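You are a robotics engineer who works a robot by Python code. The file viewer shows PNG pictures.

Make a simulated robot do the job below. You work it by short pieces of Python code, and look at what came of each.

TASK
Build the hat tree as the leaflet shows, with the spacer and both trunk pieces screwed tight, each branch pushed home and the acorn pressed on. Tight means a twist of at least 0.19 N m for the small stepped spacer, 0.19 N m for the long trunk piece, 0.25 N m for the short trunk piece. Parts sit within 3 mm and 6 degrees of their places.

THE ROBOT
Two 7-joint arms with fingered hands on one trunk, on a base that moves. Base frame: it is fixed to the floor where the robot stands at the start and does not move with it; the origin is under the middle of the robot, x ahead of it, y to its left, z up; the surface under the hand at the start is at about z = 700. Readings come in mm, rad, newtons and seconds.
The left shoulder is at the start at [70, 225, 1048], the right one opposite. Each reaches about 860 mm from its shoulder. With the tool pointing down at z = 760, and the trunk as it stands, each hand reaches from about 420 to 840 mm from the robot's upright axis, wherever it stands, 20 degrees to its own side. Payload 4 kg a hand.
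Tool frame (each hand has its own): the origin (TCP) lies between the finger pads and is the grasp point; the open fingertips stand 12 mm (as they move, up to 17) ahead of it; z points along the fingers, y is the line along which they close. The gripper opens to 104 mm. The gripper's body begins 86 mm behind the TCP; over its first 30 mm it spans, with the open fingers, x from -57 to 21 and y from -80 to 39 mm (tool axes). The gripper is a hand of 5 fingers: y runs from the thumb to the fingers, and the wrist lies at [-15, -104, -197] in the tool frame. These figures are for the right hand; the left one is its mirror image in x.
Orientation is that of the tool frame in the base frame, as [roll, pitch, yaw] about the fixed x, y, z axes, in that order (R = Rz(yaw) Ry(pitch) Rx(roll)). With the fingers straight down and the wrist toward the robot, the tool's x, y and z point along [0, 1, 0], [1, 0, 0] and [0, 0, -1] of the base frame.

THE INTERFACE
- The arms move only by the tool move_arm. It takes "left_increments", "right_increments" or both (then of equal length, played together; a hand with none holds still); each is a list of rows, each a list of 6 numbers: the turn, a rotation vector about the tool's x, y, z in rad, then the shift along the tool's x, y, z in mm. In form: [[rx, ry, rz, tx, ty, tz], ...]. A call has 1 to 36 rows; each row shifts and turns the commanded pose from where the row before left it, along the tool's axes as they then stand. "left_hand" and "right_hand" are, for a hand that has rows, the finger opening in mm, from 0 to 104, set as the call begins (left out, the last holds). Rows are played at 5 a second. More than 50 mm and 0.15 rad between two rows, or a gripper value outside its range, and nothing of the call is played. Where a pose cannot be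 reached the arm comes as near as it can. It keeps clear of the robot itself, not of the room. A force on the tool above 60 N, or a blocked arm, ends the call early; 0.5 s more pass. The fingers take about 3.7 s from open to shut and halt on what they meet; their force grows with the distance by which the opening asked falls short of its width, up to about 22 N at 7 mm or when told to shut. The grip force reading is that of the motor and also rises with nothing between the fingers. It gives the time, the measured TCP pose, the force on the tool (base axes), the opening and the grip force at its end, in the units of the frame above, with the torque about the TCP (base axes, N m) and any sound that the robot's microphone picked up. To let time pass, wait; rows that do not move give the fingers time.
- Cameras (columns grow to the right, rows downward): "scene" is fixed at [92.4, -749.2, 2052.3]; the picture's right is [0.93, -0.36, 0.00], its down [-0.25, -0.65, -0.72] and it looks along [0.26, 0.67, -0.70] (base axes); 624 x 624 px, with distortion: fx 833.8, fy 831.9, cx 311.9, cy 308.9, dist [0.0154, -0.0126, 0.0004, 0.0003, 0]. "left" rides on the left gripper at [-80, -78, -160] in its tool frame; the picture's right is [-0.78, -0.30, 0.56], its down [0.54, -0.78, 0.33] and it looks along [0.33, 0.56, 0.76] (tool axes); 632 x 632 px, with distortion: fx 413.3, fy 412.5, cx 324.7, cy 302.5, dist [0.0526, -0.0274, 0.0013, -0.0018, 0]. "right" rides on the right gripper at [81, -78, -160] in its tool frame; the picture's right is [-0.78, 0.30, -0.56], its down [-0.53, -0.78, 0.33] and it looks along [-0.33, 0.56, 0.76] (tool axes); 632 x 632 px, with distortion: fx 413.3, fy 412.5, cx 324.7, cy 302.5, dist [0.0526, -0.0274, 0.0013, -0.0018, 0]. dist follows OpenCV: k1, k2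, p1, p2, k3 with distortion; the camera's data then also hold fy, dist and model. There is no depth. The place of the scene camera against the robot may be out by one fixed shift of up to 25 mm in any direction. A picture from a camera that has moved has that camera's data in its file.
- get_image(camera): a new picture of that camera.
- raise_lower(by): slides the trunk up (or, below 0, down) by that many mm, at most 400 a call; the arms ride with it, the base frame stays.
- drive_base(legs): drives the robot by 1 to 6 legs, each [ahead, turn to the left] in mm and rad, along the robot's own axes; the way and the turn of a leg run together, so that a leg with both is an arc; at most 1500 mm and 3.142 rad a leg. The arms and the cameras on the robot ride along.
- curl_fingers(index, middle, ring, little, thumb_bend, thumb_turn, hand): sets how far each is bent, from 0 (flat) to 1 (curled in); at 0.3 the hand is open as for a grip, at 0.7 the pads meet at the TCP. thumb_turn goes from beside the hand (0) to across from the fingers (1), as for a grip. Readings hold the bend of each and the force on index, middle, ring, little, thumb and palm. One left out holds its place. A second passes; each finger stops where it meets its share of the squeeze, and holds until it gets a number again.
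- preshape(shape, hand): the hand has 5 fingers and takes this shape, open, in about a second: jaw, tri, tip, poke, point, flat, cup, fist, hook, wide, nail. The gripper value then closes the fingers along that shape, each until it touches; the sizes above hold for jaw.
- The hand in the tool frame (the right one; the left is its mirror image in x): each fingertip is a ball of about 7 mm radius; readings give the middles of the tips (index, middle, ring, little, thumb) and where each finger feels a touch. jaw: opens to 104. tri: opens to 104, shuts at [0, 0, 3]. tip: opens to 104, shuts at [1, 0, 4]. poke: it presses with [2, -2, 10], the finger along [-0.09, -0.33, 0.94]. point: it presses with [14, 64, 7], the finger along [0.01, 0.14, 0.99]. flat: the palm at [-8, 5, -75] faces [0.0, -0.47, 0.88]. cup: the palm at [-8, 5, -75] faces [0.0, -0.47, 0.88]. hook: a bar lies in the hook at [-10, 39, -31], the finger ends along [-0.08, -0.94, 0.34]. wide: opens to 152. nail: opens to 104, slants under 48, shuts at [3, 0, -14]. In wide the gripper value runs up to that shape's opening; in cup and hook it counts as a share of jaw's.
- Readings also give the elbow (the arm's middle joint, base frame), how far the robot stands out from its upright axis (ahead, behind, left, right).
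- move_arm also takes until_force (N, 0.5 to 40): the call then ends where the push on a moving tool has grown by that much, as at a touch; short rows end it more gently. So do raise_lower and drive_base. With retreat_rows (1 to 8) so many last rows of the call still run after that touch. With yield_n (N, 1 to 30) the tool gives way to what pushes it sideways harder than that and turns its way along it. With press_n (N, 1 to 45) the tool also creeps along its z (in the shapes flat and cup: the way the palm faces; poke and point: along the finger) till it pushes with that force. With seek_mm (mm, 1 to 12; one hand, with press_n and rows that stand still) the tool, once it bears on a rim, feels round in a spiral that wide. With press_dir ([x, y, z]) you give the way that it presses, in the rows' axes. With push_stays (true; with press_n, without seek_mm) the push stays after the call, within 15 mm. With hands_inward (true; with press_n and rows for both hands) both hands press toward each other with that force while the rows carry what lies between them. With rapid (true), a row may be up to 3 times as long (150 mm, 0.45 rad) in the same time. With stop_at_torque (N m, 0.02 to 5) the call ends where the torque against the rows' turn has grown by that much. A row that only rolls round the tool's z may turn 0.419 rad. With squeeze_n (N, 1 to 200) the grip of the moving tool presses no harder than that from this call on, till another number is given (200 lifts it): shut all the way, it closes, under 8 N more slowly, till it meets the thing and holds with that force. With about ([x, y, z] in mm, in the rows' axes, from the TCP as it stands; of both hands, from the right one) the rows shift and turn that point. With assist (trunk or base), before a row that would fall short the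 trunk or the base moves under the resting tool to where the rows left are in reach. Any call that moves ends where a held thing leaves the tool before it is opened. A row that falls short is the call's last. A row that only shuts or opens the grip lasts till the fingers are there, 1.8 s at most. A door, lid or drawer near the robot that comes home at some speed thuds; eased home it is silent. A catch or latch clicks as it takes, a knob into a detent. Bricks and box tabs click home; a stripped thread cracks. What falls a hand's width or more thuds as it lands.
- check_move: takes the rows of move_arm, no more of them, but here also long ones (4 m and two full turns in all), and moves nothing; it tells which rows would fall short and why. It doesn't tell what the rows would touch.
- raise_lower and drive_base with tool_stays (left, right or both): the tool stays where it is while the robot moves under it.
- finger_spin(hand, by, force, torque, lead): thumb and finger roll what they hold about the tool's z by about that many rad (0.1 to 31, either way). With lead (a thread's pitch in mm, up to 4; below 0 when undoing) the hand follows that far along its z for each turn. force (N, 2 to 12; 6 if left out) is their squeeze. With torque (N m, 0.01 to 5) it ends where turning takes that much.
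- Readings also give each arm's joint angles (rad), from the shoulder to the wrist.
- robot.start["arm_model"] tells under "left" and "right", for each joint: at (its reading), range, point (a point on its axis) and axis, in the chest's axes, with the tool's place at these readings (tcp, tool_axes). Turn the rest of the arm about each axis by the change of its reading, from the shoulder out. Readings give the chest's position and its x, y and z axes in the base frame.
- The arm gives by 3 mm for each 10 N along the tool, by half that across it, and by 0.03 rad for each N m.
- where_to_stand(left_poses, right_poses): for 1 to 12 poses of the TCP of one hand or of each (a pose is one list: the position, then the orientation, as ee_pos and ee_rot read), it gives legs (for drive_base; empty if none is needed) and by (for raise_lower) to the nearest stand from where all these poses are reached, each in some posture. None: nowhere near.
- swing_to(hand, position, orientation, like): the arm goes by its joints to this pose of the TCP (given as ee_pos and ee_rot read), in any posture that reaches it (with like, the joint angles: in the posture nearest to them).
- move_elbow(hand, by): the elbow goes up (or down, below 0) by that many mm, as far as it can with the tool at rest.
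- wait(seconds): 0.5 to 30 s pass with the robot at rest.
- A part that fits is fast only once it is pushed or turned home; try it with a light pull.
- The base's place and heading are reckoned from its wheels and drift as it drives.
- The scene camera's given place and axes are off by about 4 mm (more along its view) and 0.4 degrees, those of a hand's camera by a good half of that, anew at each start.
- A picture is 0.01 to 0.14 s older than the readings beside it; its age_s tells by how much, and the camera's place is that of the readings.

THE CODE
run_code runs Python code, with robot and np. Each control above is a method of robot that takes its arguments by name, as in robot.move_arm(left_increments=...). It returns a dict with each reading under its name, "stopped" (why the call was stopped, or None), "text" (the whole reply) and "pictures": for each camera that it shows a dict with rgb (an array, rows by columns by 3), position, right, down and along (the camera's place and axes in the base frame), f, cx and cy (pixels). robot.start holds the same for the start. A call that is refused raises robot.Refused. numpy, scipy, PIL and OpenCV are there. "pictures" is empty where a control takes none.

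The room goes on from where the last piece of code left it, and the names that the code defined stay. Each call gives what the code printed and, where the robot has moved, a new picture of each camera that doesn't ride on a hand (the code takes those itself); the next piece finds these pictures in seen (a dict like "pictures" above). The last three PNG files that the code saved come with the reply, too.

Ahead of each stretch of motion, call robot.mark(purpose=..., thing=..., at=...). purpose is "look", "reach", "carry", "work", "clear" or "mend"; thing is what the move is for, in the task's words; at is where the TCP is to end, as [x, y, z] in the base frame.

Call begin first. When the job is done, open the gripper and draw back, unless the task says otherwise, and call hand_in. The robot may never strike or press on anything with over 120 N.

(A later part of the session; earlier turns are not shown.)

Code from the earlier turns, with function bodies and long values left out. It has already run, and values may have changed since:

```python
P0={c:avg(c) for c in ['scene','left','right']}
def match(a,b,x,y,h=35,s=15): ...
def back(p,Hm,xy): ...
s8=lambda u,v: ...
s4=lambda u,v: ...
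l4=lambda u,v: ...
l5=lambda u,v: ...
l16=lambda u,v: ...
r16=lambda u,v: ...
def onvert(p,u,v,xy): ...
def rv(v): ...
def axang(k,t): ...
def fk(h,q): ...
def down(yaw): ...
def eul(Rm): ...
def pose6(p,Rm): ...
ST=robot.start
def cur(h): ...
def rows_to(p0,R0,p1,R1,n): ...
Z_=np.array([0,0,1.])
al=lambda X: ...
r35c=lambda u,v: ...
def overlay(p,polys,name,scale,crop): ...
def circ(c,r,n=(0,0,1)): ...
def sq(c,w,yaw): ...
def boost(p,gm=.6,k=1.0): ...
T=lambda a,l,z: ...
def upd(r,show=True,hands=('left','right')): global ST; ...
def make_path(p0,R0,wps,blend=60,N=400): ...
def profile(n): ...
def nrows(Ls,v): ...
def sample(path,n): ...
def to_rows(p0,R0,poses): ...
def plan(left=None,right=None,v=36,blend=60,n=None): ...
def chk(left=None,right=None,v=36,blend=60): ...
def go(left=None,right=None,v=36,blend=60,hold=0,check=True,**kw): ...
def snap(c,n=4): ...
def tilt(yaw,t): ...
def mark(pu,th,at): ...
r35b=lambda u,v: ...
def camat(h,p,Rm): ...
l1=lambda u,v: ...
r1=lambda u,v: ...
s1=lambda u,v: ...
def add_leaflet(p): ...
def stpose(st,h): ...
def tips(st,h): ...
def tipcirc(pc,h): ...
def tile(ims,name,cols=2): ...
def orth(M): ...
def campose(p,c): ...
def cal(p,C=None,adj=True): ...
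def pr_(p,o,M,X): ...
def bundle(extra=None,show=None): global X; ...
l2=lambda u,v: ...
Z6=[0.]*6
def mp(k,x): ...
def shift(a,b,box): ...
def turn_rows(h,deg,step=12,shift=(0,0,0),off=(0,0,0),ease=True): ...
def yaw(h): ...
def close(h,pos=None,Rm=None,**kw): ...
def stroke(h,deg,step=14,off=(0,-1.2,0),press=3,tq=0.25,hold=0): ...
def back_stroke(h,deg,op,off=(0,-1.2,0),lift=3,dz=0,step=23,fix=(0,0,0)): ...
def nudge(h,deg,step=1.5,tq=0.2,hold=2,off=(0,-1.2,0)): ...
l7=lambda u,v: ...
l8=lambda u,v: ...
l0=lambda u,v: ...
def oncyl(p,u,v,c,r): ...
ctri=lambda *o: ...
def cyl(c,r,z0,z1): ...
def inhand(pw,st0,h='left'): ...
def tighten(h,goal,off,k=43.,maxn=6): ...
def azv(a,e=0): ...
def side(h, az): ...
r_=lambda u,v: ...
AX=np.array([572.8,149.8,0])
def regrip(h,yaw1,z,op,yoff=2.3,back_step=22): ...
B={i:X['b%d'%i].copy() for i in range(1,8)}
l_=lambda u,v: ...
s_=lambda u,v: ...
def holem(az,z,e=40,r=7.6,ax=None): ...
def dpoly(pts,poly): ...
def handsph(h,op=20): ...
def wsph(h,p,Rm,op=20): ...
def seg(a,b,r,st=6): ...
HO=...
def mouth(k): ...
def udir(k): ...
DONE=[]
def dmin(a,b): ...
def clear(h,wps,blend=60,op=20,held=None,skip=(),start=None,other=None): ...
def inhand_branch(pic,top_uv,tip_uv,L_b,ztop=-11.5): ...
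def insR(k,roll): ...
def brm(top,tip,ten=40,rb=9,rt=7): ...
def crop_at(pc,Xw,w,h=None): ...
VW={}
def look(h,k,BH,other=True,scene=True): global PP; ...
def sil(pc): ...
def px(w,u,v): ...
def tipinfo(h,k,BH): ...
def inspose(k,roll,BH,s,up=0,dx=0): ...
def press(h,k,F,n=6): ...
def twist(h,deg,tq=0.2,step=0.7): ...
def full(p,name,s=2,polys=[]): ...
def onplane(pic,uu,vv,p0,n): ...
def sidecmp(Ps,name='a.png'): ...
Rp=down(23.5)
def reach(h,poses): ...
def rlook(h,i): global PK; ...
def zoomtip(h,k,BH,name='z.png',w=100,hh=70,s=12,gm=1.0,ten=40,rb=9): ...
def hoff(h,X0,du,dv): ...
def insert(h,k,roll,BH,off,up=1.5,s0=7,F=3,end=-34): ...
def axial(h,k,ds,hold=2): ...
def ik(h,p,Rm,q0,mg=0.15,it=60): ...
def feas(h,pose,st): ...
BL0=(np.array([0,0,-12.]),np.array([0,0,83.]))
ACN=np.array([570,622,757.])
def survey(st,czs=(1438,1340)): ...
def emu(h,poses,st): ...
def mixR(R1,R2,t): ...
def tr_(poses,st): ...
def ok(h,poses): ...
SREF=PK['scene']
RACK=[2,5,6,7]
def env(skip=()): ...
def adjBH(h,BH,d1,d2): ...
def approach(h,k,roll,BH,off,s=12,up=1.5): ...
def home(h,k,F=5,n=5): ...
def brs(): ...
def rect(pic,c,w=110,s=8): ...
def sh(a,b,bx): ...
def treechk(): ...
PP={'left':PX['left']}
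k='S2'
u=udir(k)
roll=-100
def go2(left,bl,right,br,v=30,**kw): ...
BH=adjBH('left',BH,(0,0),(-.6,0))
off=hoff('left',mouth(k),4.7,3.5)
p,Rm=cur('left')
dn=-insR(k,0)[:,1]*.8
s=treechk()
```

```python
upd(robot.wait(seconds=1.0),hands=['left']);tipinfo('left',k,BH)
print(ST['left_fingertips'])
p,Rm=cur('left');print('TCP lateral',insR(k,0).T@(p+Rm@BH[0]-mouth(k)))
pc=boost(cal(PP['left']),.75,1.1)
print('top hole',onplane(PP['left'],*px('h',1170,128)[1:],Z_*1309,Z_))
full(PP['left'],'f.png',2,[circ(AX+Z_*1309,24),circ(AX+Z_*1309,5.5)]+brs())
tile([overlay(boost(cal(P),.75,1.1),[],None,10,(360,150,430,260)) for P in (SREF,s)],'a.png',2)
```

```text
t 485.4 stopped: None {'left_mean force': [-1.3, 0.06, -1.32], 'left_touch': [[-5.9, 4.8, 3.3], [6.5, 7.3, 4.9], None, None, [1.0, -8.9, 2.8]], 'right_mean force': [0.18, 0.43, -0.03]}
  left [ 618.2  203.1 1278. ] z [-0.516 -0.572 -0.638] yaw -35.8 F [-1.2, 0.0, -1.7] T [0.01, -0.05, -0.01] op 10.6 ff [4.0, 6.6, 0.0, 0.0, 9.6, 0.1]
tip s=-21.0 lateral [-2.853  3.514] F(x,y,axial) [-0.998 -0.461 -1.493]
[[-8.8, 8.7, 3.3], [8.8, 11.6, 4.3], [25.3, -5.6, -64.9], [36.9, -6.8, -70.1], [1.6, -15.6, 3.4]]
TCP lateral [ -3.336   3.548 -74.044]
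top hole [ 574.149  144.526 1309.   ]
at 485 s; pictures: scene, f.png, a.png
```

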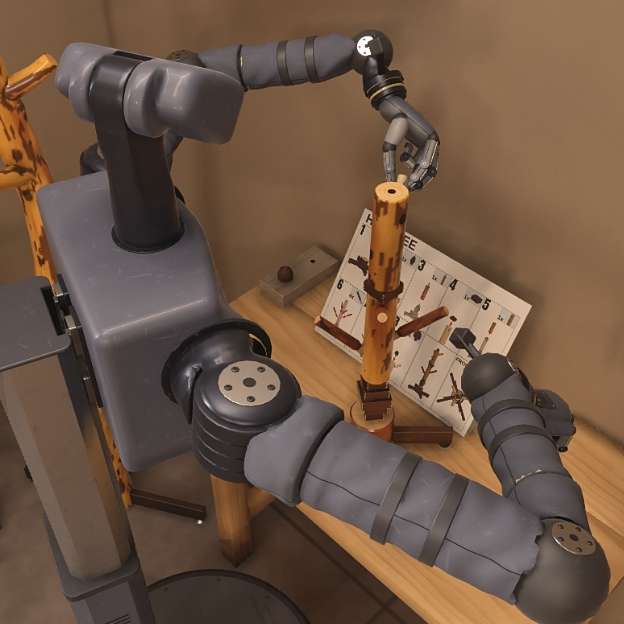

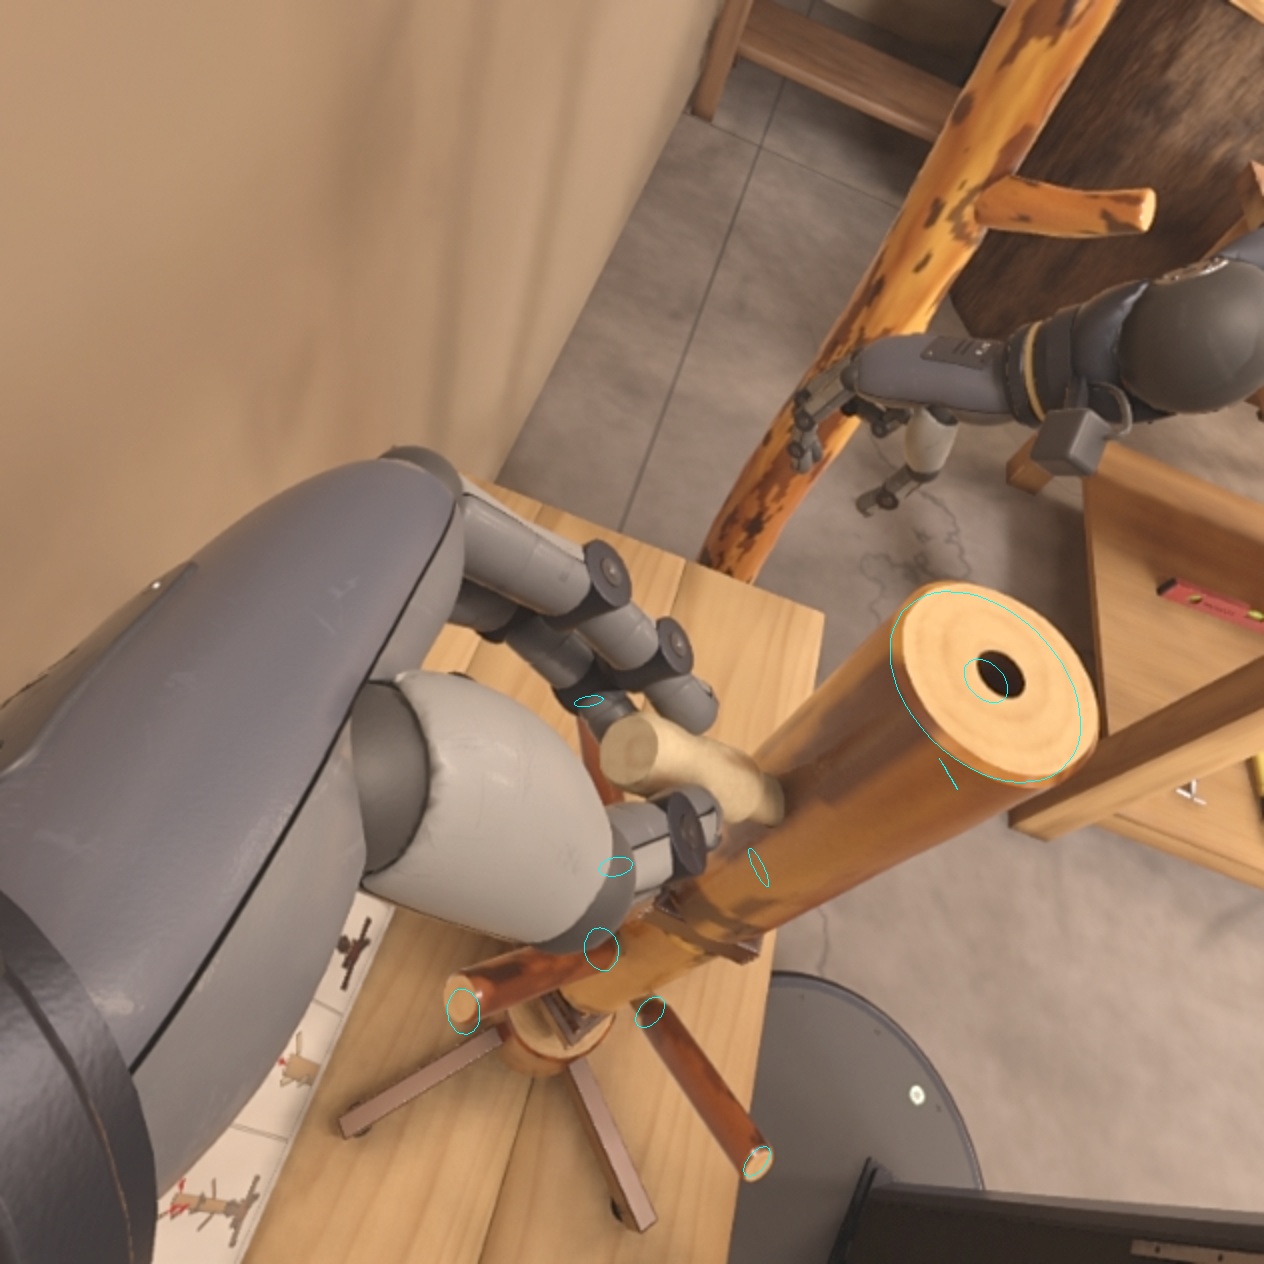

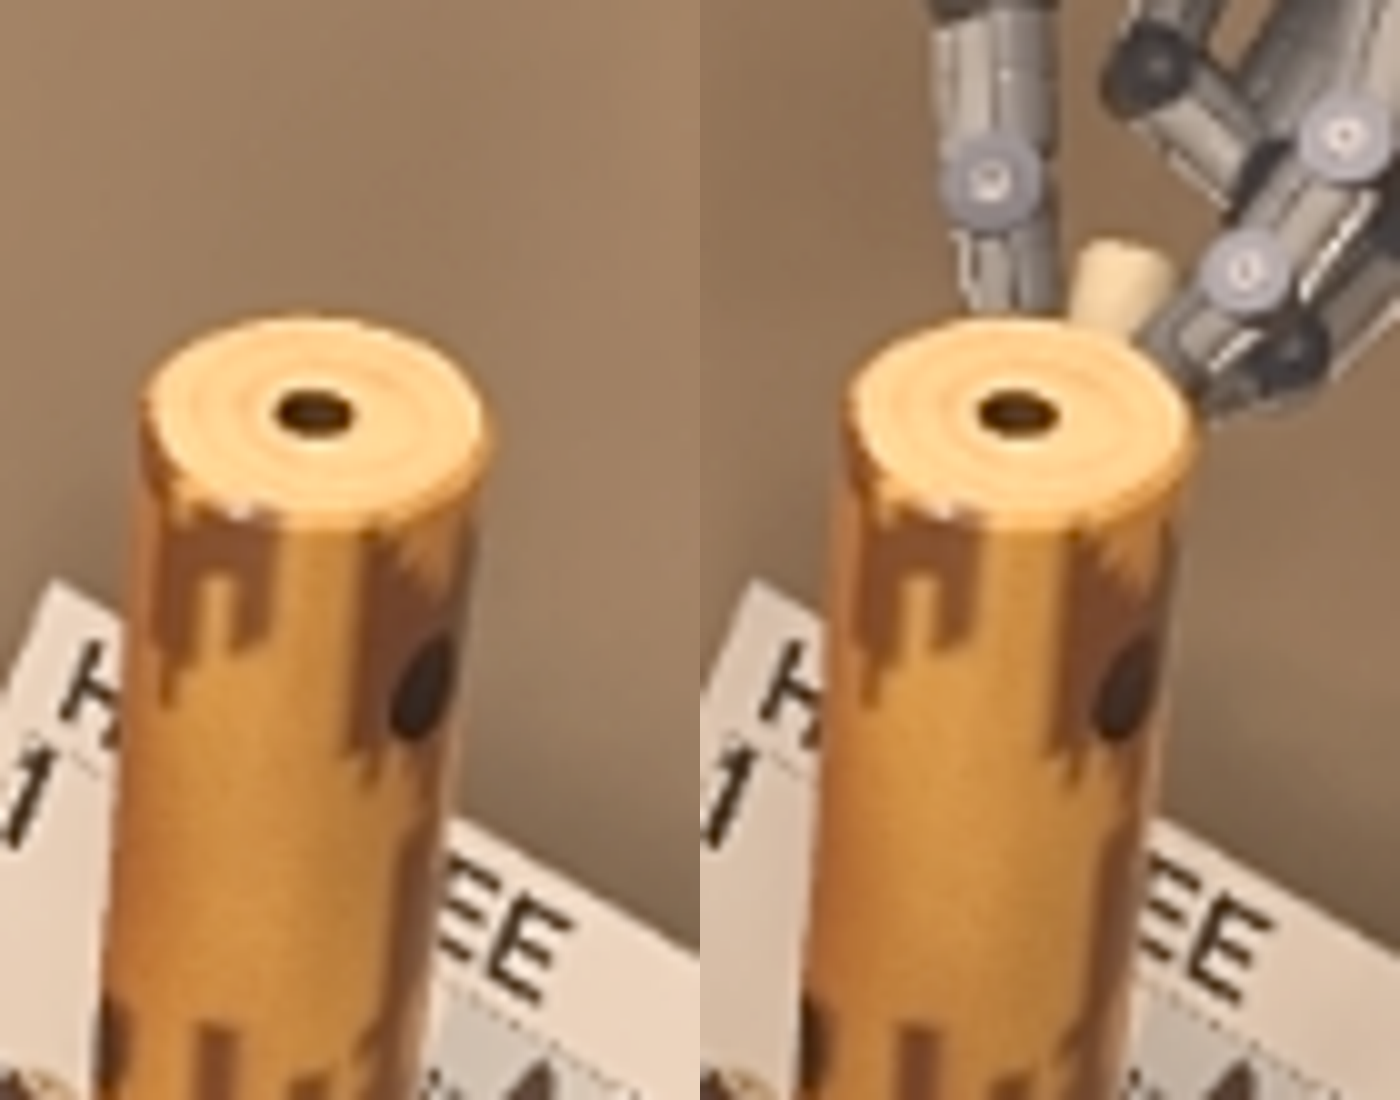

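```python
m0=mouth(k)+off;p,Rm=cur('left');Q=rv([0,0,np.radians(6.5)])
HO[k][:2]=[54.5,1236.5];u=udir(k);dn=-insR(k,0)[:,1]*.8
p1=m0+Q@(p-m0)+dn-u*1.5;R1=Q@Rm;print(p1-p)
rows=to_rows(p,Rm,[(p+(p1-p)*t,mixR(Rm,R1,t)) for t in (.25,.6,.85,1)])+[Z6]*3
upd(robot.move_arm(left_increments=rows),hands=['left']);tipinfo('left',k,BH);s=treechk()
```

```text
[-4.419  2.817 -1.582]
t 486.8 stopped: None {'left_mean force': [0.07, 0.49, -0.27], 'left_touch': [[-5.8, 5.9, 2.9], [6.7, 7.2, 4.1], None, None, [1.3, -9.7, 2.5]], 'right_mean force': [0.13, 0.1, -0.19], "left joints allow a turn about the tool's z of": [1.745, -2.443]}
  left [ 614.1  204.2 1274. ] z [-0.448 -0.629 -0.636] yaw -29.5 F [-0.5, 0.3, -0.3] T [0.0, 0.0, -0.03] op 10.7 ff [4.7, 6.9, 0.1, 0.0, 9.9, 0.1]
tip s=-25.8 lateral [1.247 0.674] F(x,y,axial) [-0.228 -0.491  0.159]
top [0.12 0.08] short [0.04 0.03] H4end [-0.02  0.01] H1 [ 0.06 -0.03] foot hidden hidden
at 487 s; pictures: scene
```

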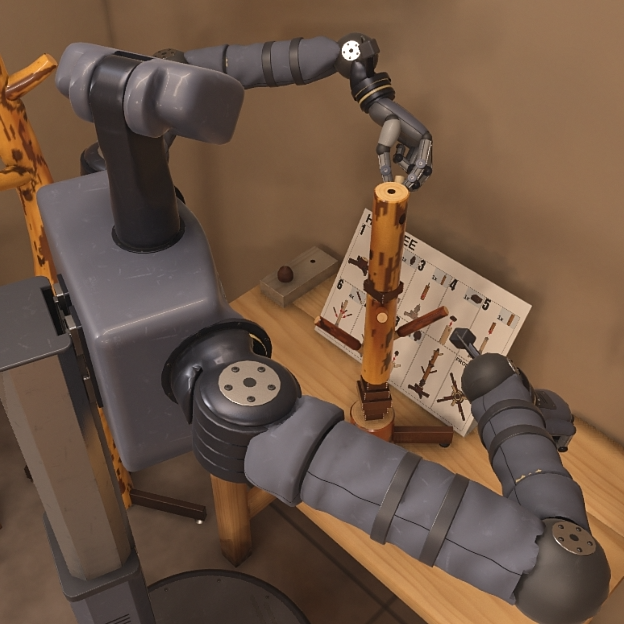

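```python
p,Rm=cur('left');dn=insR(k,0)@[-1,-1,0]
upd(robot.move_arm(left_increments=to_rows(p,Rm,[(p-u*s_+dn*min(1,s_/4),Rm) for s_ in (2,4,6,7.5,9,10.5,12,13)]),until_force=3),hands=['left']);tipinfo('left',k,BH)
look('left',k,BH,False,False);s=treechk();zoomtip('left',k,BH)
```

```text
t 488.7 stopped: stopped in row 7 (left hand): the force on the tool changed by as much as was asked; the commanded pose now lies on the row's line, as far along as the tool got {'left_touch': [[-5.9, 6.1, 2.8], [7.3, 7.4, 3.7], None, None, [0.7, -8.8, 2.9]], "left joints allow a turn about the tool's z of": [1.92, -2.618], 'stopped in row 7 (left hand)': "the force on the tool changed by as much as was asked; the commanded pose now lies on the row's line, as far along as the tool got"}
  left [ 610.6  201.5 1270.1] z [-0.448 -0.629 -0.636] yaw -29.5 F [0.1, 0.9, 1.3] T [0.01, 0.01, 0.02] op 10.9 ff [5.1, 7.0, 0.0, 0.1, 10.3, 0.0]
tip s=-31.6 lateral [-0.035  0.456] F(x,y,axial) [-0.441  0.475  1.446]
tip s=-31.6 lateral [-0.035  0.456] dir [-0.002  0.003]
top [0.09 0.2 ] short [-0.01  0.15] H4end [-0.08  0.07] H1 [0.01 0.03] foot hidden hidden
at 489 s; pictures: scene, h.png, z.png
```

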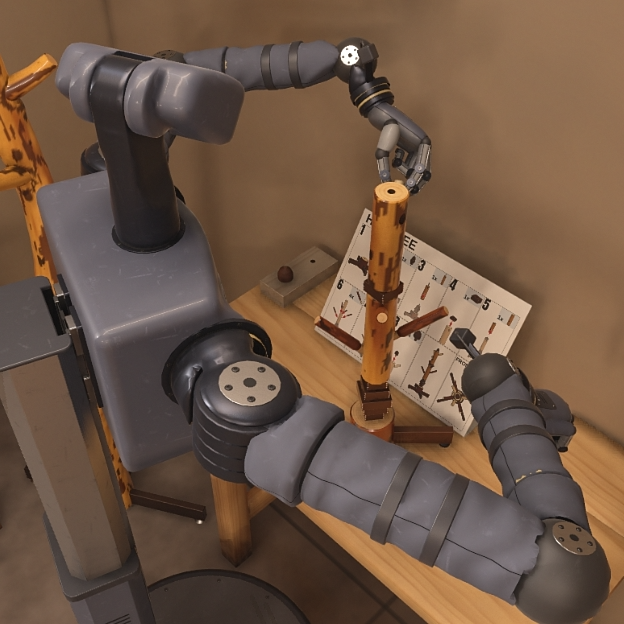

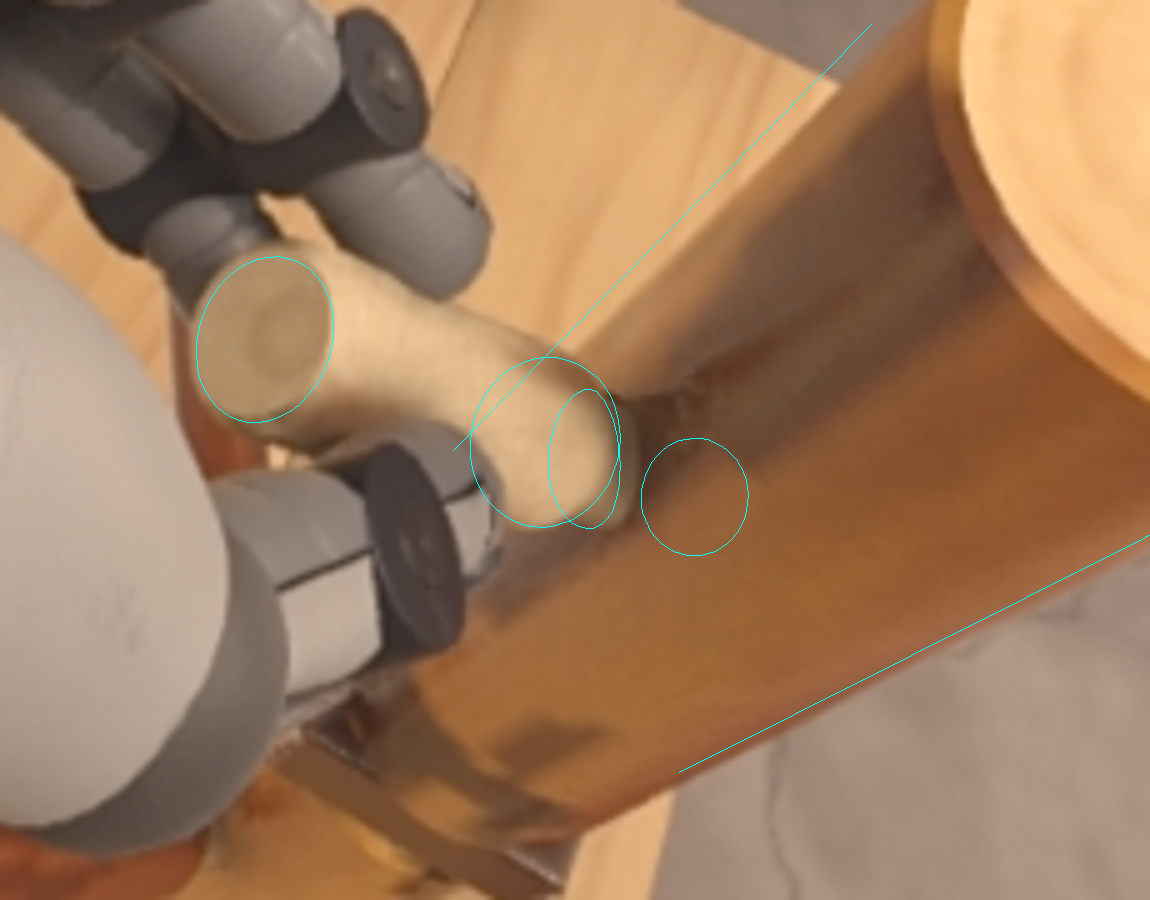

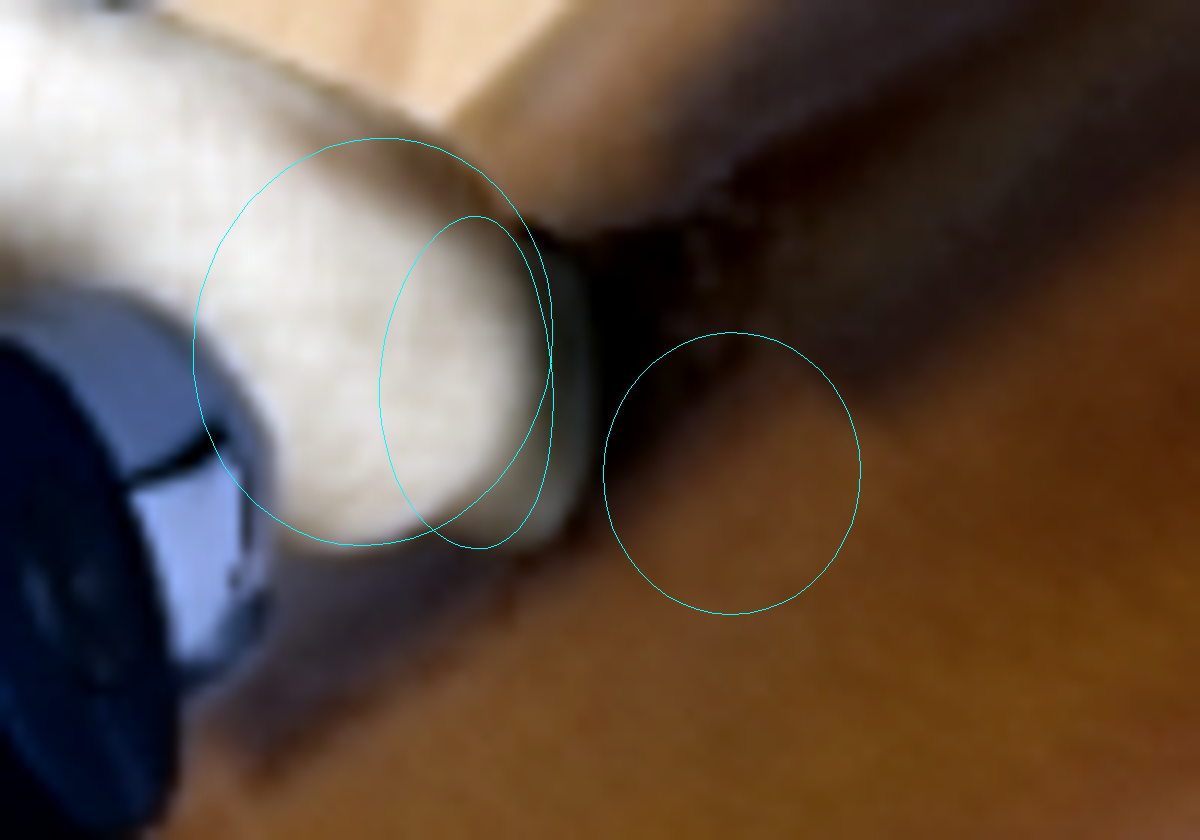

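```python
Sa=PP['left'];cr=VW['z'][2]
home('left',k,4.2,6);s=treechk();Sb=snap('left')
tile([overlay(boost(cal(P),.6,1.25),[],None,8,cr) for P in (Sa,Sb)],'a.png',2)
```

```text
t 490.1 stopped: None {'left_mean force': [1.57, 1.8, 2.49], 'left_touch': [[-5.8, 6.5, 3.3], [6.9, 7.2, 4.1], None, None, [0.4, -9.6, 3.1]], 'right_mean force': [0.15, -0.18, -0.08], "left joints allow a turn about the tool's z of": [1.92, -2.618]}
  left [ 611.2  201.4 1268.6] z [-0.449 -0.629 -0.634] yaw -29.6 F [1.8, 2.4, 2.4] T [0.03, -0.02, 0.0] op 10.9 ff [5.3, 7.1, 0.0, 0.1, 10.6, 0.0]
  right [ 657.8 -171.2 1056. ] z [ 0.002  0.003 -1.   ] yaw -0.2 F [0.6, 0.4, -0.6] T [0.04, -0.02, 0.01] op 39.2 ff [0.0, 0.0, 0.1, 0.1, 0.0, 0.1]
tip s=-32.3 lateral [ 0.451 -0.727] F(x,y,axial) [0.233 0.35  3.425]
axial now 3.8392412135976413
top [-0.03  0.27] short [-0.07  0.23] H4end [-0.15  0.22] H1 [-0.01  0.07] foot hidden hidden
at 490 s; pictures: scene, a.png
```

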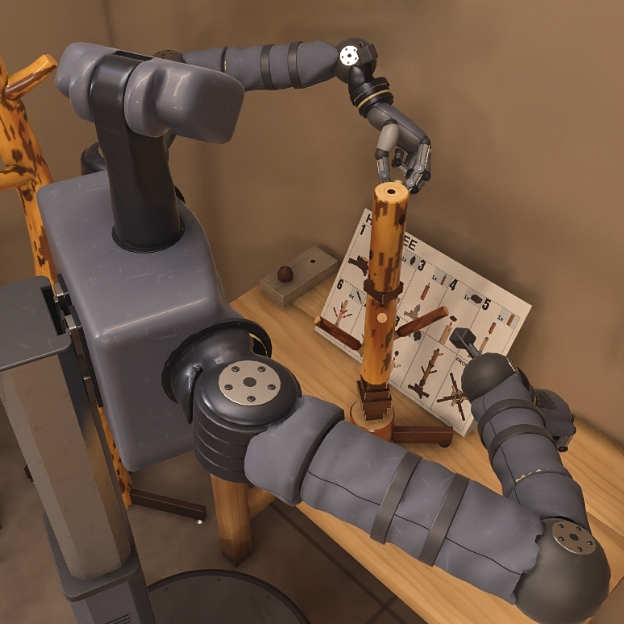

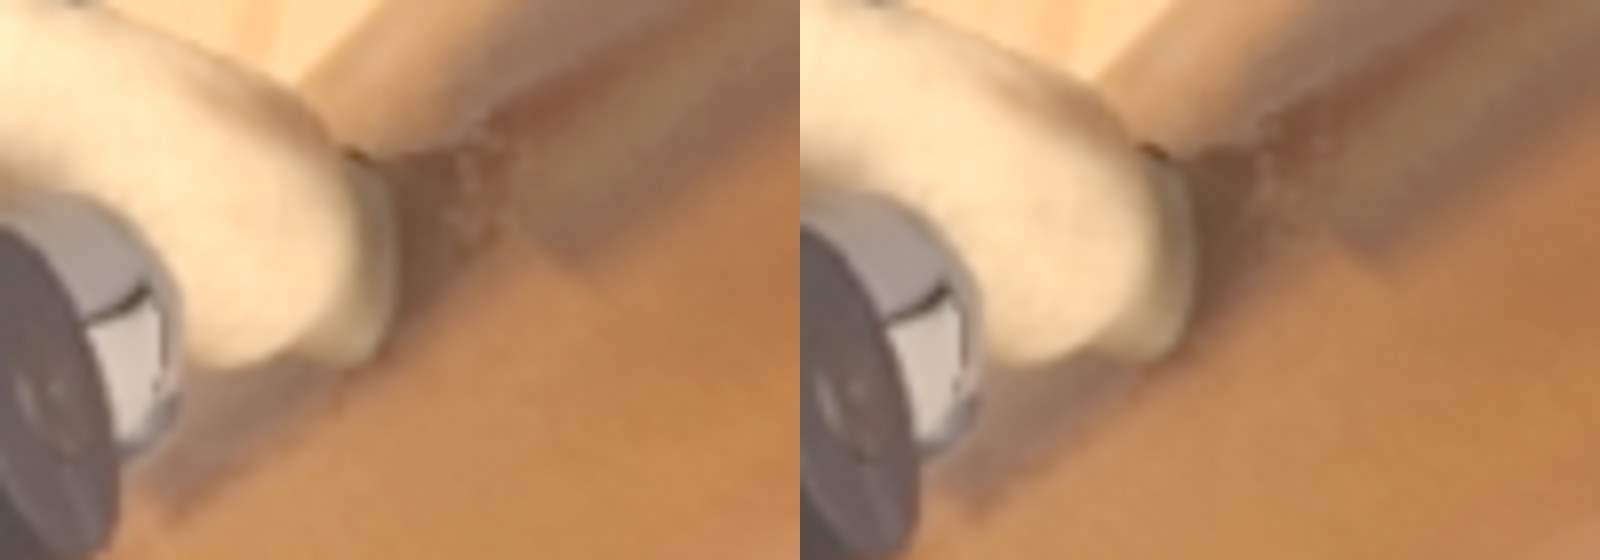

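```python
LW=(np.array([490,365,990.]),down(12))
mark('clear','light branch',LW[0])
upd(robot.move_arm(left_increments=[Z6],left_hand=38),hands=['left']);DONE.append('S2');s=treechk();PY=snap('left')
p,Rm=cur('left');wl=[(p+u*55,Rm),(np.array([600,400,1200.]),mixR(Rm,LW[1],.55)),LW]
clear('left',wl,[25,80],op=38);chk(left=wl,blend=[25,80])
for x in (0,25,50):
    sx=(x,7-(144-x)*.07,4,1365);print(sx)
    out=[]
    for ro in (60,90,120,150):
        a=inspose('S1',ro,BL0,30)
        out.append(ok('left',wl+tr_([(B[5]+Z_*70,Rp),(B[5]-Z_*12,Rp),(B[5]+Z_*100,Rp),(np.array([400,300,1130.]),mixR(Rp,a[1],.5)),a,inspose('S1',ro,BL0,-35)],sx))[:70])
    print('  S1',out)
    for cz in (1300,1260,1220):
        s2=(*sx[:3],cz)
        print('  ',cz,'b6',[(yw,ok('right',tr_([(np.array([385,10,935.]),down(5)),(B[6]+Z_*60,down(yw)),(B[6]-Z_*12,down(yw)),(B[6]+Z_*60,down(yw))],s2))[:30]) for yw in (50,65,80)],'acorn',[(yw,ok('left',wl+tr_([(ACN+Z_*80,down(yw)),(ACN-Z_*5,down(yw))],s2))[:50]) for yw in (25,45)])
    out=[]
    for ro in (80,100,120,140):
        a=inspose('S3',ro,BL0,30);out.append(ok('right',tr_([(np.array([600,-100,1200.]),mixR(down(0),a[1],.6)),a,inspose('S3',ro,BL0,-35)],sx))[:60])
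    print('  S3',out)
```

```text
t 492.7 stopped: None {'left_mean force': [0.16, 0.24, 0.22], 'right_mean force': [-0.1, -0.26, 0.12], "left joints allow a turn about the tool's z of": [1.92, -2.618]}
  left [ 611.7  201.4 1268.7] z [-0.449 -0.629 -0.634] yaw -29.6 F [-0.2, 0.0, -0.7] T [-0.02, -0.01, 0.02] op 39.0 ff [0.0, 0.0, 0.1, 0.0, 0.0, 0.0]
top [0.17 0.  ] short [ 0.04 -0.04] H4end [-0.04 -0.02] H1 [ 0.05 -0.04] foot hidden hidden
clearance {'trunk': 32, 'rim': 42, 'S2': 8}
17 rows: every row is in reach
(0, -3.080000000000002, 4, 1365)
  S1 ['row 7, 8, 9 (row 7: joint 4 at its end (1 is at the shoulder); short b', 'row 7, 8 (row 7: joint 4 at its end (1 is at the shoulder); short by 5', 'OK', 'row 8, 9 (row 8: joint 6, 7 at its end (1 is at the shoulder); short b']
   1300 b6 [(50, 'row 3 (row 3: the arm would me'), (65, 'OK'), (80, 'OK')] acorn [(25, 'row 5 (row 5: the arm is stretched; short by 21.0 '), (45, 'row 5 (row 5: the arm is stretched; short by 7.0 m')]
   1260 b6 [(50, 'OK'), (65, 'OK'), (80, 'OK')] acorn [(25, 'OK'), (45, 'OK')]
   1220 b6 [(50, 'OK'), (65, 'OK'), (80, 'OK')] acorn [(25, 'OK'), (45, 'OK')]
  S3 ['OK', 'OK', 'OK', 'OK']
(25, -1.33, 4, 1365)
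  S1 ['row 7, 8, 9 (row 7: joint 4 at its end (1 is at the shoulder); short b', 'row 7, 8, 9 (row 7: joint 4 at its end (1 is at the shoulder); short b', 'row 7, 8, 9 (row 7: joint 4 at its end (1 is at the shoulder); short b', 'row 8, 9 (row 8: joint 6, 7 at its end (1 is at the shoulder); short b']
   1300 b6 [(50, 'row 3 (row 3: the arm would me'), (65, 'OK'), (80, 'OK')] acorn [(25, 'OK'), (45, 'OK')]
   1260 b6 [(50, 'OK'), (65, 'OK'), (80, 'OK')] acorn [(25, 'OK'), (45, 'OK')]
   1220 b6 [(50, 'OK'), (65, 'OK'), (80, 'OK')] acorn [(25, 'OK'), (45, 'OK')]
  S3 ['OK', 'OK', 'OK', 'OK']
(50, 0.41999999999999904, 4, 1365)
  S1 ['row 7, 8, 9 (row 7: joint 4 at its end (1 is at the shoulder); short b', 'row 7, 8, 9 (row 7: joint 4 at its end (1 is at the shoulder); short b', 'row 7, 8, 9 (row 7: joint 4 at its end (1 is at the shoulder); short b', 'row 8, 9 (row 8: joint 6, 7 at its end (1 is at the shoulder); short b']
   1300 b6 [(50, 'row 3 (row 3: the arm would me'), (65, 'OK'), (80, 'OK')] acorn [(25, 'OK'), (45, 'OK')]
   1260 b6 [(50, 'OK'), (65, 'OK'), (80, 'OK')] acorn [(25, 'OK'), (45, 'OK')]
   1220 b6 [(50, 'OK'), (65, 'OK'), (80, 'OK')] acorn [(25, 'OK'), (45, 'OK')]
  S3 ['OK', 'OK', 'OK', 'OK']
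at 493 s; pictures: scene
```

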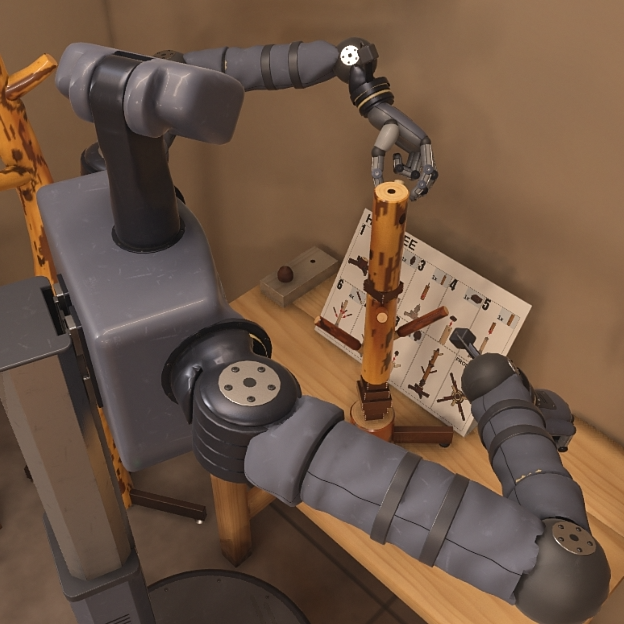

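```python
for x in (-15,10):
    sx=(x,7-(144-x)*.07,4,1365);print(sx)
    for mid in ([400,300,1130.],[440,330,1170.],[420,130,1130.]):
        out=[]
        for ro in (-120,-90,-60,90,105,120,135):
            a=inspose('S1',ro,BL0,28)
            out.append((ro,ok('left',wl+tr_([(B[5]+Z_*70,Rp),(B[5]-Z_*12,Rp),(B[5]+Z_*100,Rp),(np.array(mid),mixR(Rp,a[1],.6)),a,inspose('S1',ro,BL0,-35),a],sx))[:34]))
        print('  ',mid,out)
    for cz in (1365,1250):
        s2=(*sx[:3],cz)
        print(cz,'S3',[ok('right',tr_([(np.array([600,-100,1200.]),mixR(down(0),inspose('S3',ro,BL0,30)[1],.6)),inspose('S3',ro,BL0,30),inspose('S3',ro,BL0,-35)],s2))[:50] for ro in (80,100,120,140)])
        print(cz,'acorn top',[ok('left',wl+tr_([(ACN+Z_*80,down(35)),(np.array([570,400,1250.]),down(yw/2)),(AX+Z_*1375,down(yw)),(AX+Z_*1325,down(yw))],s2))[:50] for yw in (-60,-30,0,30)])
```

```text
(-15, -4.130000000000001, 4, 1365)
   [400, 300, 1130.0] [(-120, 'row 7, 8, 9, 10 (row 7: joint 4 at'), (-90, 'row 7, 8, 9, 10 (row 7: joint 4 at'), (-60, 'row 7, 8, 9 (row 7: joint 4 at its'), (90, 'OK'), (105, 'OK'), (120, 'OK'), (135, 'OK')]
   [440, 330, 1170.0] [(-120, 'row 8, 9, 10 (row 8: joint 6, 7 at'), (-90, 'row 8, 9, 10 (row 8: joint 6, 7 at'), (-60, 'row 8 (row 8: joint 4 at its end ('), (90, 'OK'), (105, 'OK'), (120, 'OK'), (135, 'OK')]
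   [420, 130, 1130.0] [(-120, 'row 7, 8, 9, 10 (row 7: joint 6, 7'), (-90, 'row 8, 9, 10 (row 8: the arm would'), (-60, 'OK'), (90, 'OK'), (105, 'OK'), (120, 'OK'), (135, 'OK')]
1365 S3 ['OK', 'OK', 'OK', 'OK']
1365 acorn top ['row 4 (row 4: the arm is stretched; short by 6.0 m', 'row 4 (row 4: the arm is stretched; short by 6.0 m', 'row 4 (row 4: the arm is stretched; short by 6.0 m', 'row 4 (row 4: the arm is stretched; short by 6.0 m']
1250 S3 ['OK', 'OK', 'OK', 'OK']
1250 acorn top ['OK', 'OK', 'OK', 'OK']
(10, -2.380000000000001, 4, 1365)
   [400, 300, 1130.0] [(-120, 'row 7, 8, 9, 10 (row 7: joint 4 at'), (-90, 'row 7, 8, 9, 10 (row 7: joint 4 at'), (-60, 'row 7, 8, 9, 10 (row 7: joint 4 at'), (90, 'row 7, 8 (row 7: joint 4 at its en'), (105, 'row 7 (row 7: joint 4 at its end ('), (120, 'OK'), (135, 'OK')]
   [440, 330, 1170.0] [(-120, 'row 8, 9, 10 (row 8: joint 6, 7 at'), (-90, 'row 7, 8, 9, 10 (row 7: joint 4 at'), (-60, 'row 7, 8, 9, 10 (row 7: joint 4 at'), (90, 'OK'), (105, 'OK'), (120, 'OK'), (135, 'OK')]
   [420, 130, 1130.0] [(-120, 'row 7, 8, 9, 10 (row 7: the arm wo'), (-90, 'row 8, 9, 10 (row 8: the arm would'), (-60, 'row 7, 8, 9, 10 (row 7: joint 4 at'), (90, 'row 7, 8, 9 (row 7: joint 4 at its'), (105, 'row 7, 8, 9 (row 7: joint 4 at its'), (120, 'row 7, 8 (row 7: joint 4 at its en'), (135, 'row 7, 8 (row 7: joint 4 at its en')]
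1365 S3 ['OK', 'OK', 'OK', 'OK']
1365 acorn top ['OK', 'OK', 'OK', 'OK']
1250 S3 ['OK', 'OK', 'OK', 'OK']
1250 acorn top ['OK', 'OK', 'OK', 'OK']
at 493 s; pictures: scene
```

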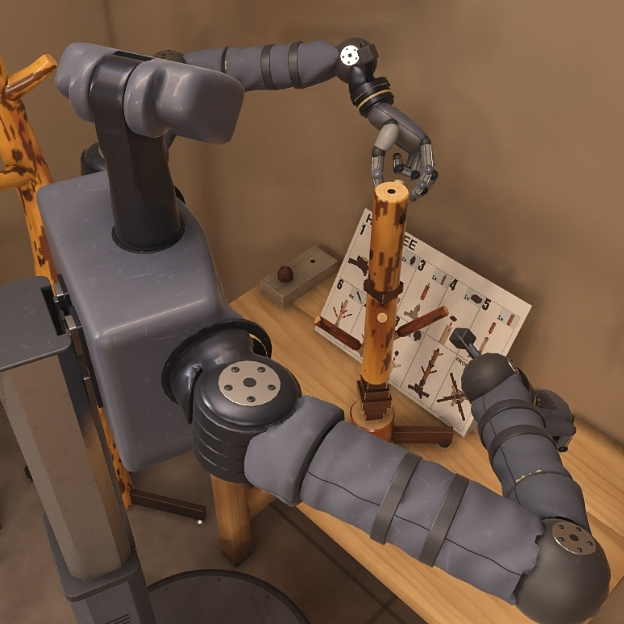

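```python
LW=(np.array([490,350,950.]),down(18));wl[-1]=LW
clear('left',wl,[25,80],op=38)
go(left=wl,blend=[25,80],v=34);print(ST['left_elbow'],ST['right_elbow'])
s=treechk();PZ={c:snap(c) for c in P0}
for h in ('left','right'):
    p,Rm=cur(h);clear(h,[(p-azv(4)*148,Rm)],op=38)
overlay(boost(cal(s),.75,1.1),brs(),'a.png',6,(305,160,460,370))
```

```text
clearance {'trunk': 32, 'rim': 42, 'S2': 8}
19 rows: every row is in reach
t 496.9 stopped: None {"left joints allow a turn about the tool's z of": [0.698, -1.571]}
  left [486.4 349.  951.1] z [ 0.003 -0.    -1.   ] yaw 18.1 F [0.5, -0.5, 1.1] T [0.01, 0.01, 0.01] op 39.0 ff [0.0, 0.1, 0.1, 0.0, 0.0, 0.1]
[242.3, 559.2, 1310.4] [443.7, -462.8, 1333.2]
top [ 0.13 -0.02] short [ 0.05 -0.03] H4end [-0.06 -0.06] H1 [0.06 0.05] foot hidden hidden
clearance {}
clearance {}
at 497 s; pictures: scene, a.png
```

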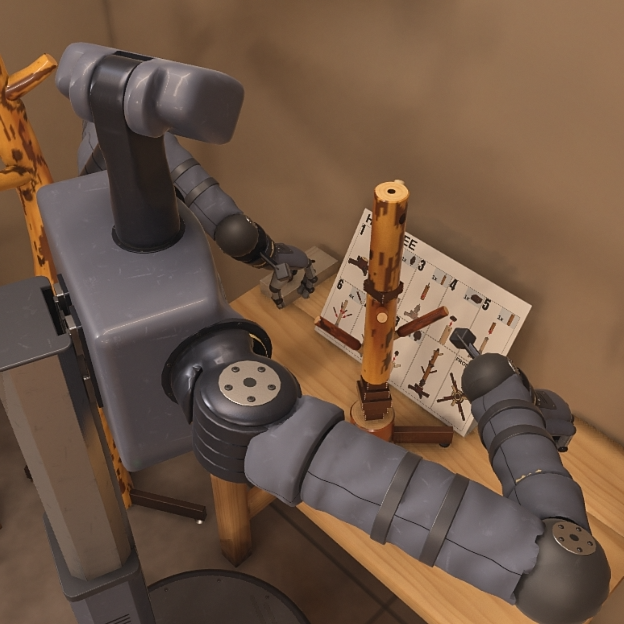

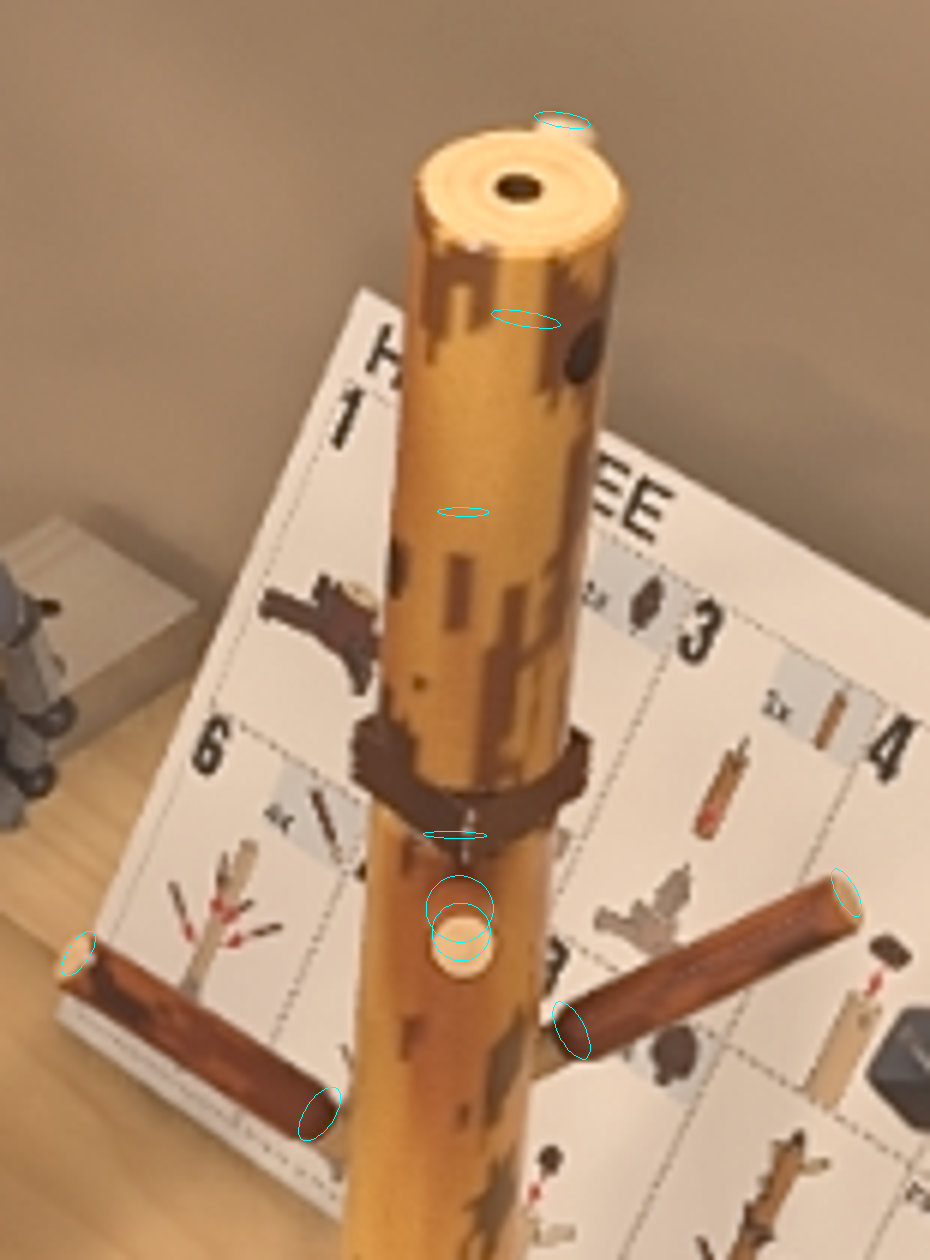

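```python
mark('reach','light branch',B[5]-Z_*12)
r=upd(robot.drive_base(legs=[[-146,0]]));print(ST['robot x, y, heading'],ST['chest position'],ST['left_elbow'],ST['right_elbow'])
go(left=[(B[5]+Z_*60,Rp),(B[5]+Z_*22,Rp)],v=24,blend=20)
rlook('left',5);print(ST['left_elbow'])
```

```text
t 498.7 stopped: None {}
  left [345.6 338.1 951. ] z [ 0.002 -0.002 -1.   ] yaw 17.9 F [0.4, -0.1, -0.7] T [-0.01, -0.02, 0.0] op 39.0 ff [0.0, 0.0, 0.0, 0.1, 0.0, 0.1]
  right [ 514.6 -182.9 1057.6] z [ 0.004  0.003 -1.   ] yaw -0.4 F [-0.1, -0.2, 0.4] T [-0.01, -0.02, -0.01] op 39.2 ff [0.0, 0.0, 0.0, 0.0, 0.0, 0.0]
[1.0, -5.7, 0.062] [0.1, -3.8, 1365.5] [102.7, 547.6, 1307.5] [296.8, -475.7, 1335.4]
8 rows: every row is in reach
t 500.8 stopped: None {"left joints allow a turn about the tool's z of": [5.76, -2.094]}
  left [342.9 333.3 821.4] z [-0.001 -0.001 -1.   ] yaw 23.3 F [-0.6, 1.1, 0.8] T [0.0, -0.01, 0.01] op 39.0 ff [0.1, 0.1, 0.0, 0.1, 0.0, 0.0]
branch top in tool [-1.624 -1.291 21.803]
[145.6, 514.6, 1228.6]
at 501 s; pictures: scene, h.png
```

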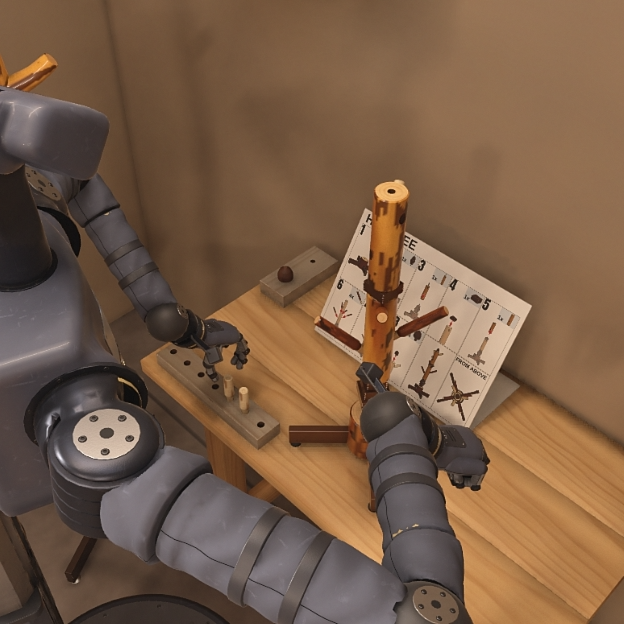

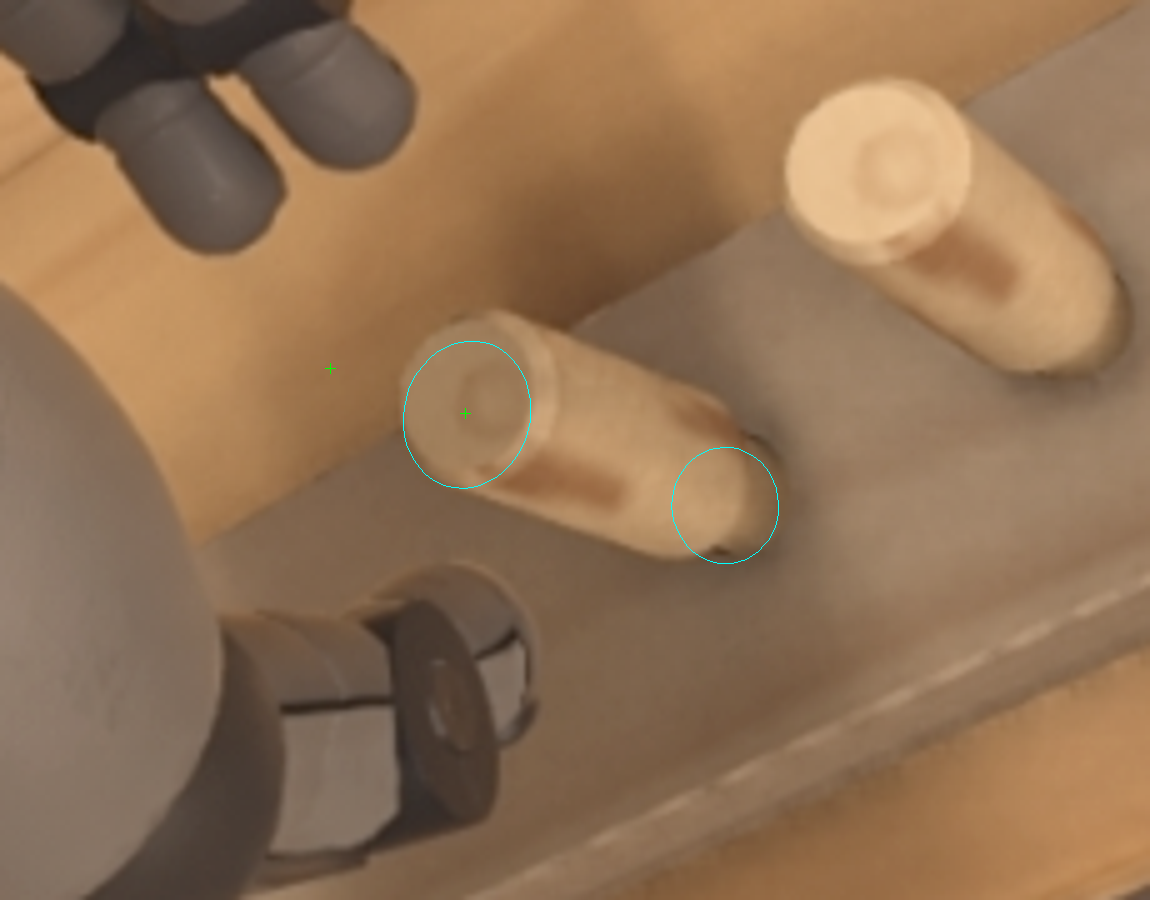

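```python
o_=onplane(PK['left'],*px('h',474,395)[1:],B[5],Z_)-B[5];print(o_)
b=B[5]+o_
go(left=[(b+Z_*6,Rp),(b-Z_*12,Rp)],v=9,blend=6)
p,Rm=cur('left');e=Rm.T@(b-p);print('top in tool',e)
if np.linalg.norm(e[:2])>1.3:
    close('left',p+Rm@[e[0]*.8,e[1]*.8,0],Rm,squeeze_n=11);upd(robot.move_arm(left_increments=[Z6]*4),hands=['left'])
else: close('left',squeeze_n=11)
print(ST['left_fingertips'],ST['left_grip_force']);RACK[:]=[6]
rlook('left',5)
k='S1';u=udir(k);p,Rm=cur('left')
for roll in (95,110,125):
    a=inspose(k,roll,BL0,28)
    wp=[(p+Z_*100,Rm),(np.array([405,290,1130.]),mixR(Rm,a[1],.6)),inspose(k,roll,BL0,42,-8,8),a]
    print(roll);chk(left=wp,blend=[40,80,8]);clear('left',wp,[40,80,8],held=BL0);clear('left',[inspose(k,roll,BL0,-35)],start=a,op=38)
```

```text
[ 1.789 -0.943  0.   ]
5 rows: every row is in reach
t 502.1 stopped: None {"left joints allow a turn about the tool's z of": [5.76, -2.269]}
  left [345.5 330.8 787.7] z [-0.    -0.001 -1.   ] yaw 23.7 F [0.6, 1.1, -0.7] T [-0.03, 0.02, -0.01] op 39.0 ff [0.0, 0.1, 0.1, 0.0, 0.0, 0.0]
top in tool [  0.126  -1.462 -11.899]
t 502.9 stopped: None {"left joints allow a turn about the tool's z of": [5.76, -2.269]}
  left [344.4 328.6 787.4] z [-0.    -0.001 -1.   ] yaw 23.7 F [0.3, -0.5, 0.1] T [-0.02, 0.03, 0.0] op 23.9 ff [0.0, 0.0, 0.0, 0.1, 0.0, 0.0]
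t 504.4 stopped: None {'left_mean force': [-0.12, -0.01, 0.33], 'left_touch': [[-4.3, 3.6, 2.6], [6.0, 6.7, 4.3], None, None, [-0.2, -9.9, 2.8]], 'right_mean force': [-0.11, -0.16, 0.11], "left joints allow a turn about the tool's z of": [5.76, -2.269]}
  left [344.5 328.7 787.4] z [-0.    -0.001 -1.   ] yaw 23.7 F [0.8, 0.1, -0.7] T [0.03, -0.03, -0.04] op 12.0 ff [2.1, 3.8, 0.1, 0.1, 5.4, 0.1]
[[-9.4, 7.9, 2.8], [9.2, 11.2, 3.7], [25.1, -7.5, -60.3], [35.2, -6.6, -65.3], [0.2, -16.8, 2.6]] 7.7
branch top in tool [  3.229  -0.959 -12.202]
95
26 rows: left hand would fall short: row 16 (row 16: joint 4 at its end (1 is at the shoulder); short by 13.0 mm and 0.052 rad; another posture of the arm reaches the last pose; with assist the robot looks for a place from which the rows are in reach)
clearance {'B-trunk': 18, 'B-S2': 53, 'b6': 21, 'B-b6': 24}
clearance {'trunk': 28, 'rim': 39, 'S2': 54}
110
28 rows: every row is in reach
clearance {'B-trunk': 18, 'B-S2': 53, 'b6': 21, 'B-b6': 24}
clearance {'trunk': 26, 'rim': 45, 'S2': 49}
125
30 rows: every row is in reach
clearance {'trunk': 69, 'B-trunk': 18, 'B-S2': 53, 'b6': 21, 'B-b6': 24}
clearance {'trunk': 21, 'rim': 53, 'S2': 45}
at 504 s; pictures: scene, h.png
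```

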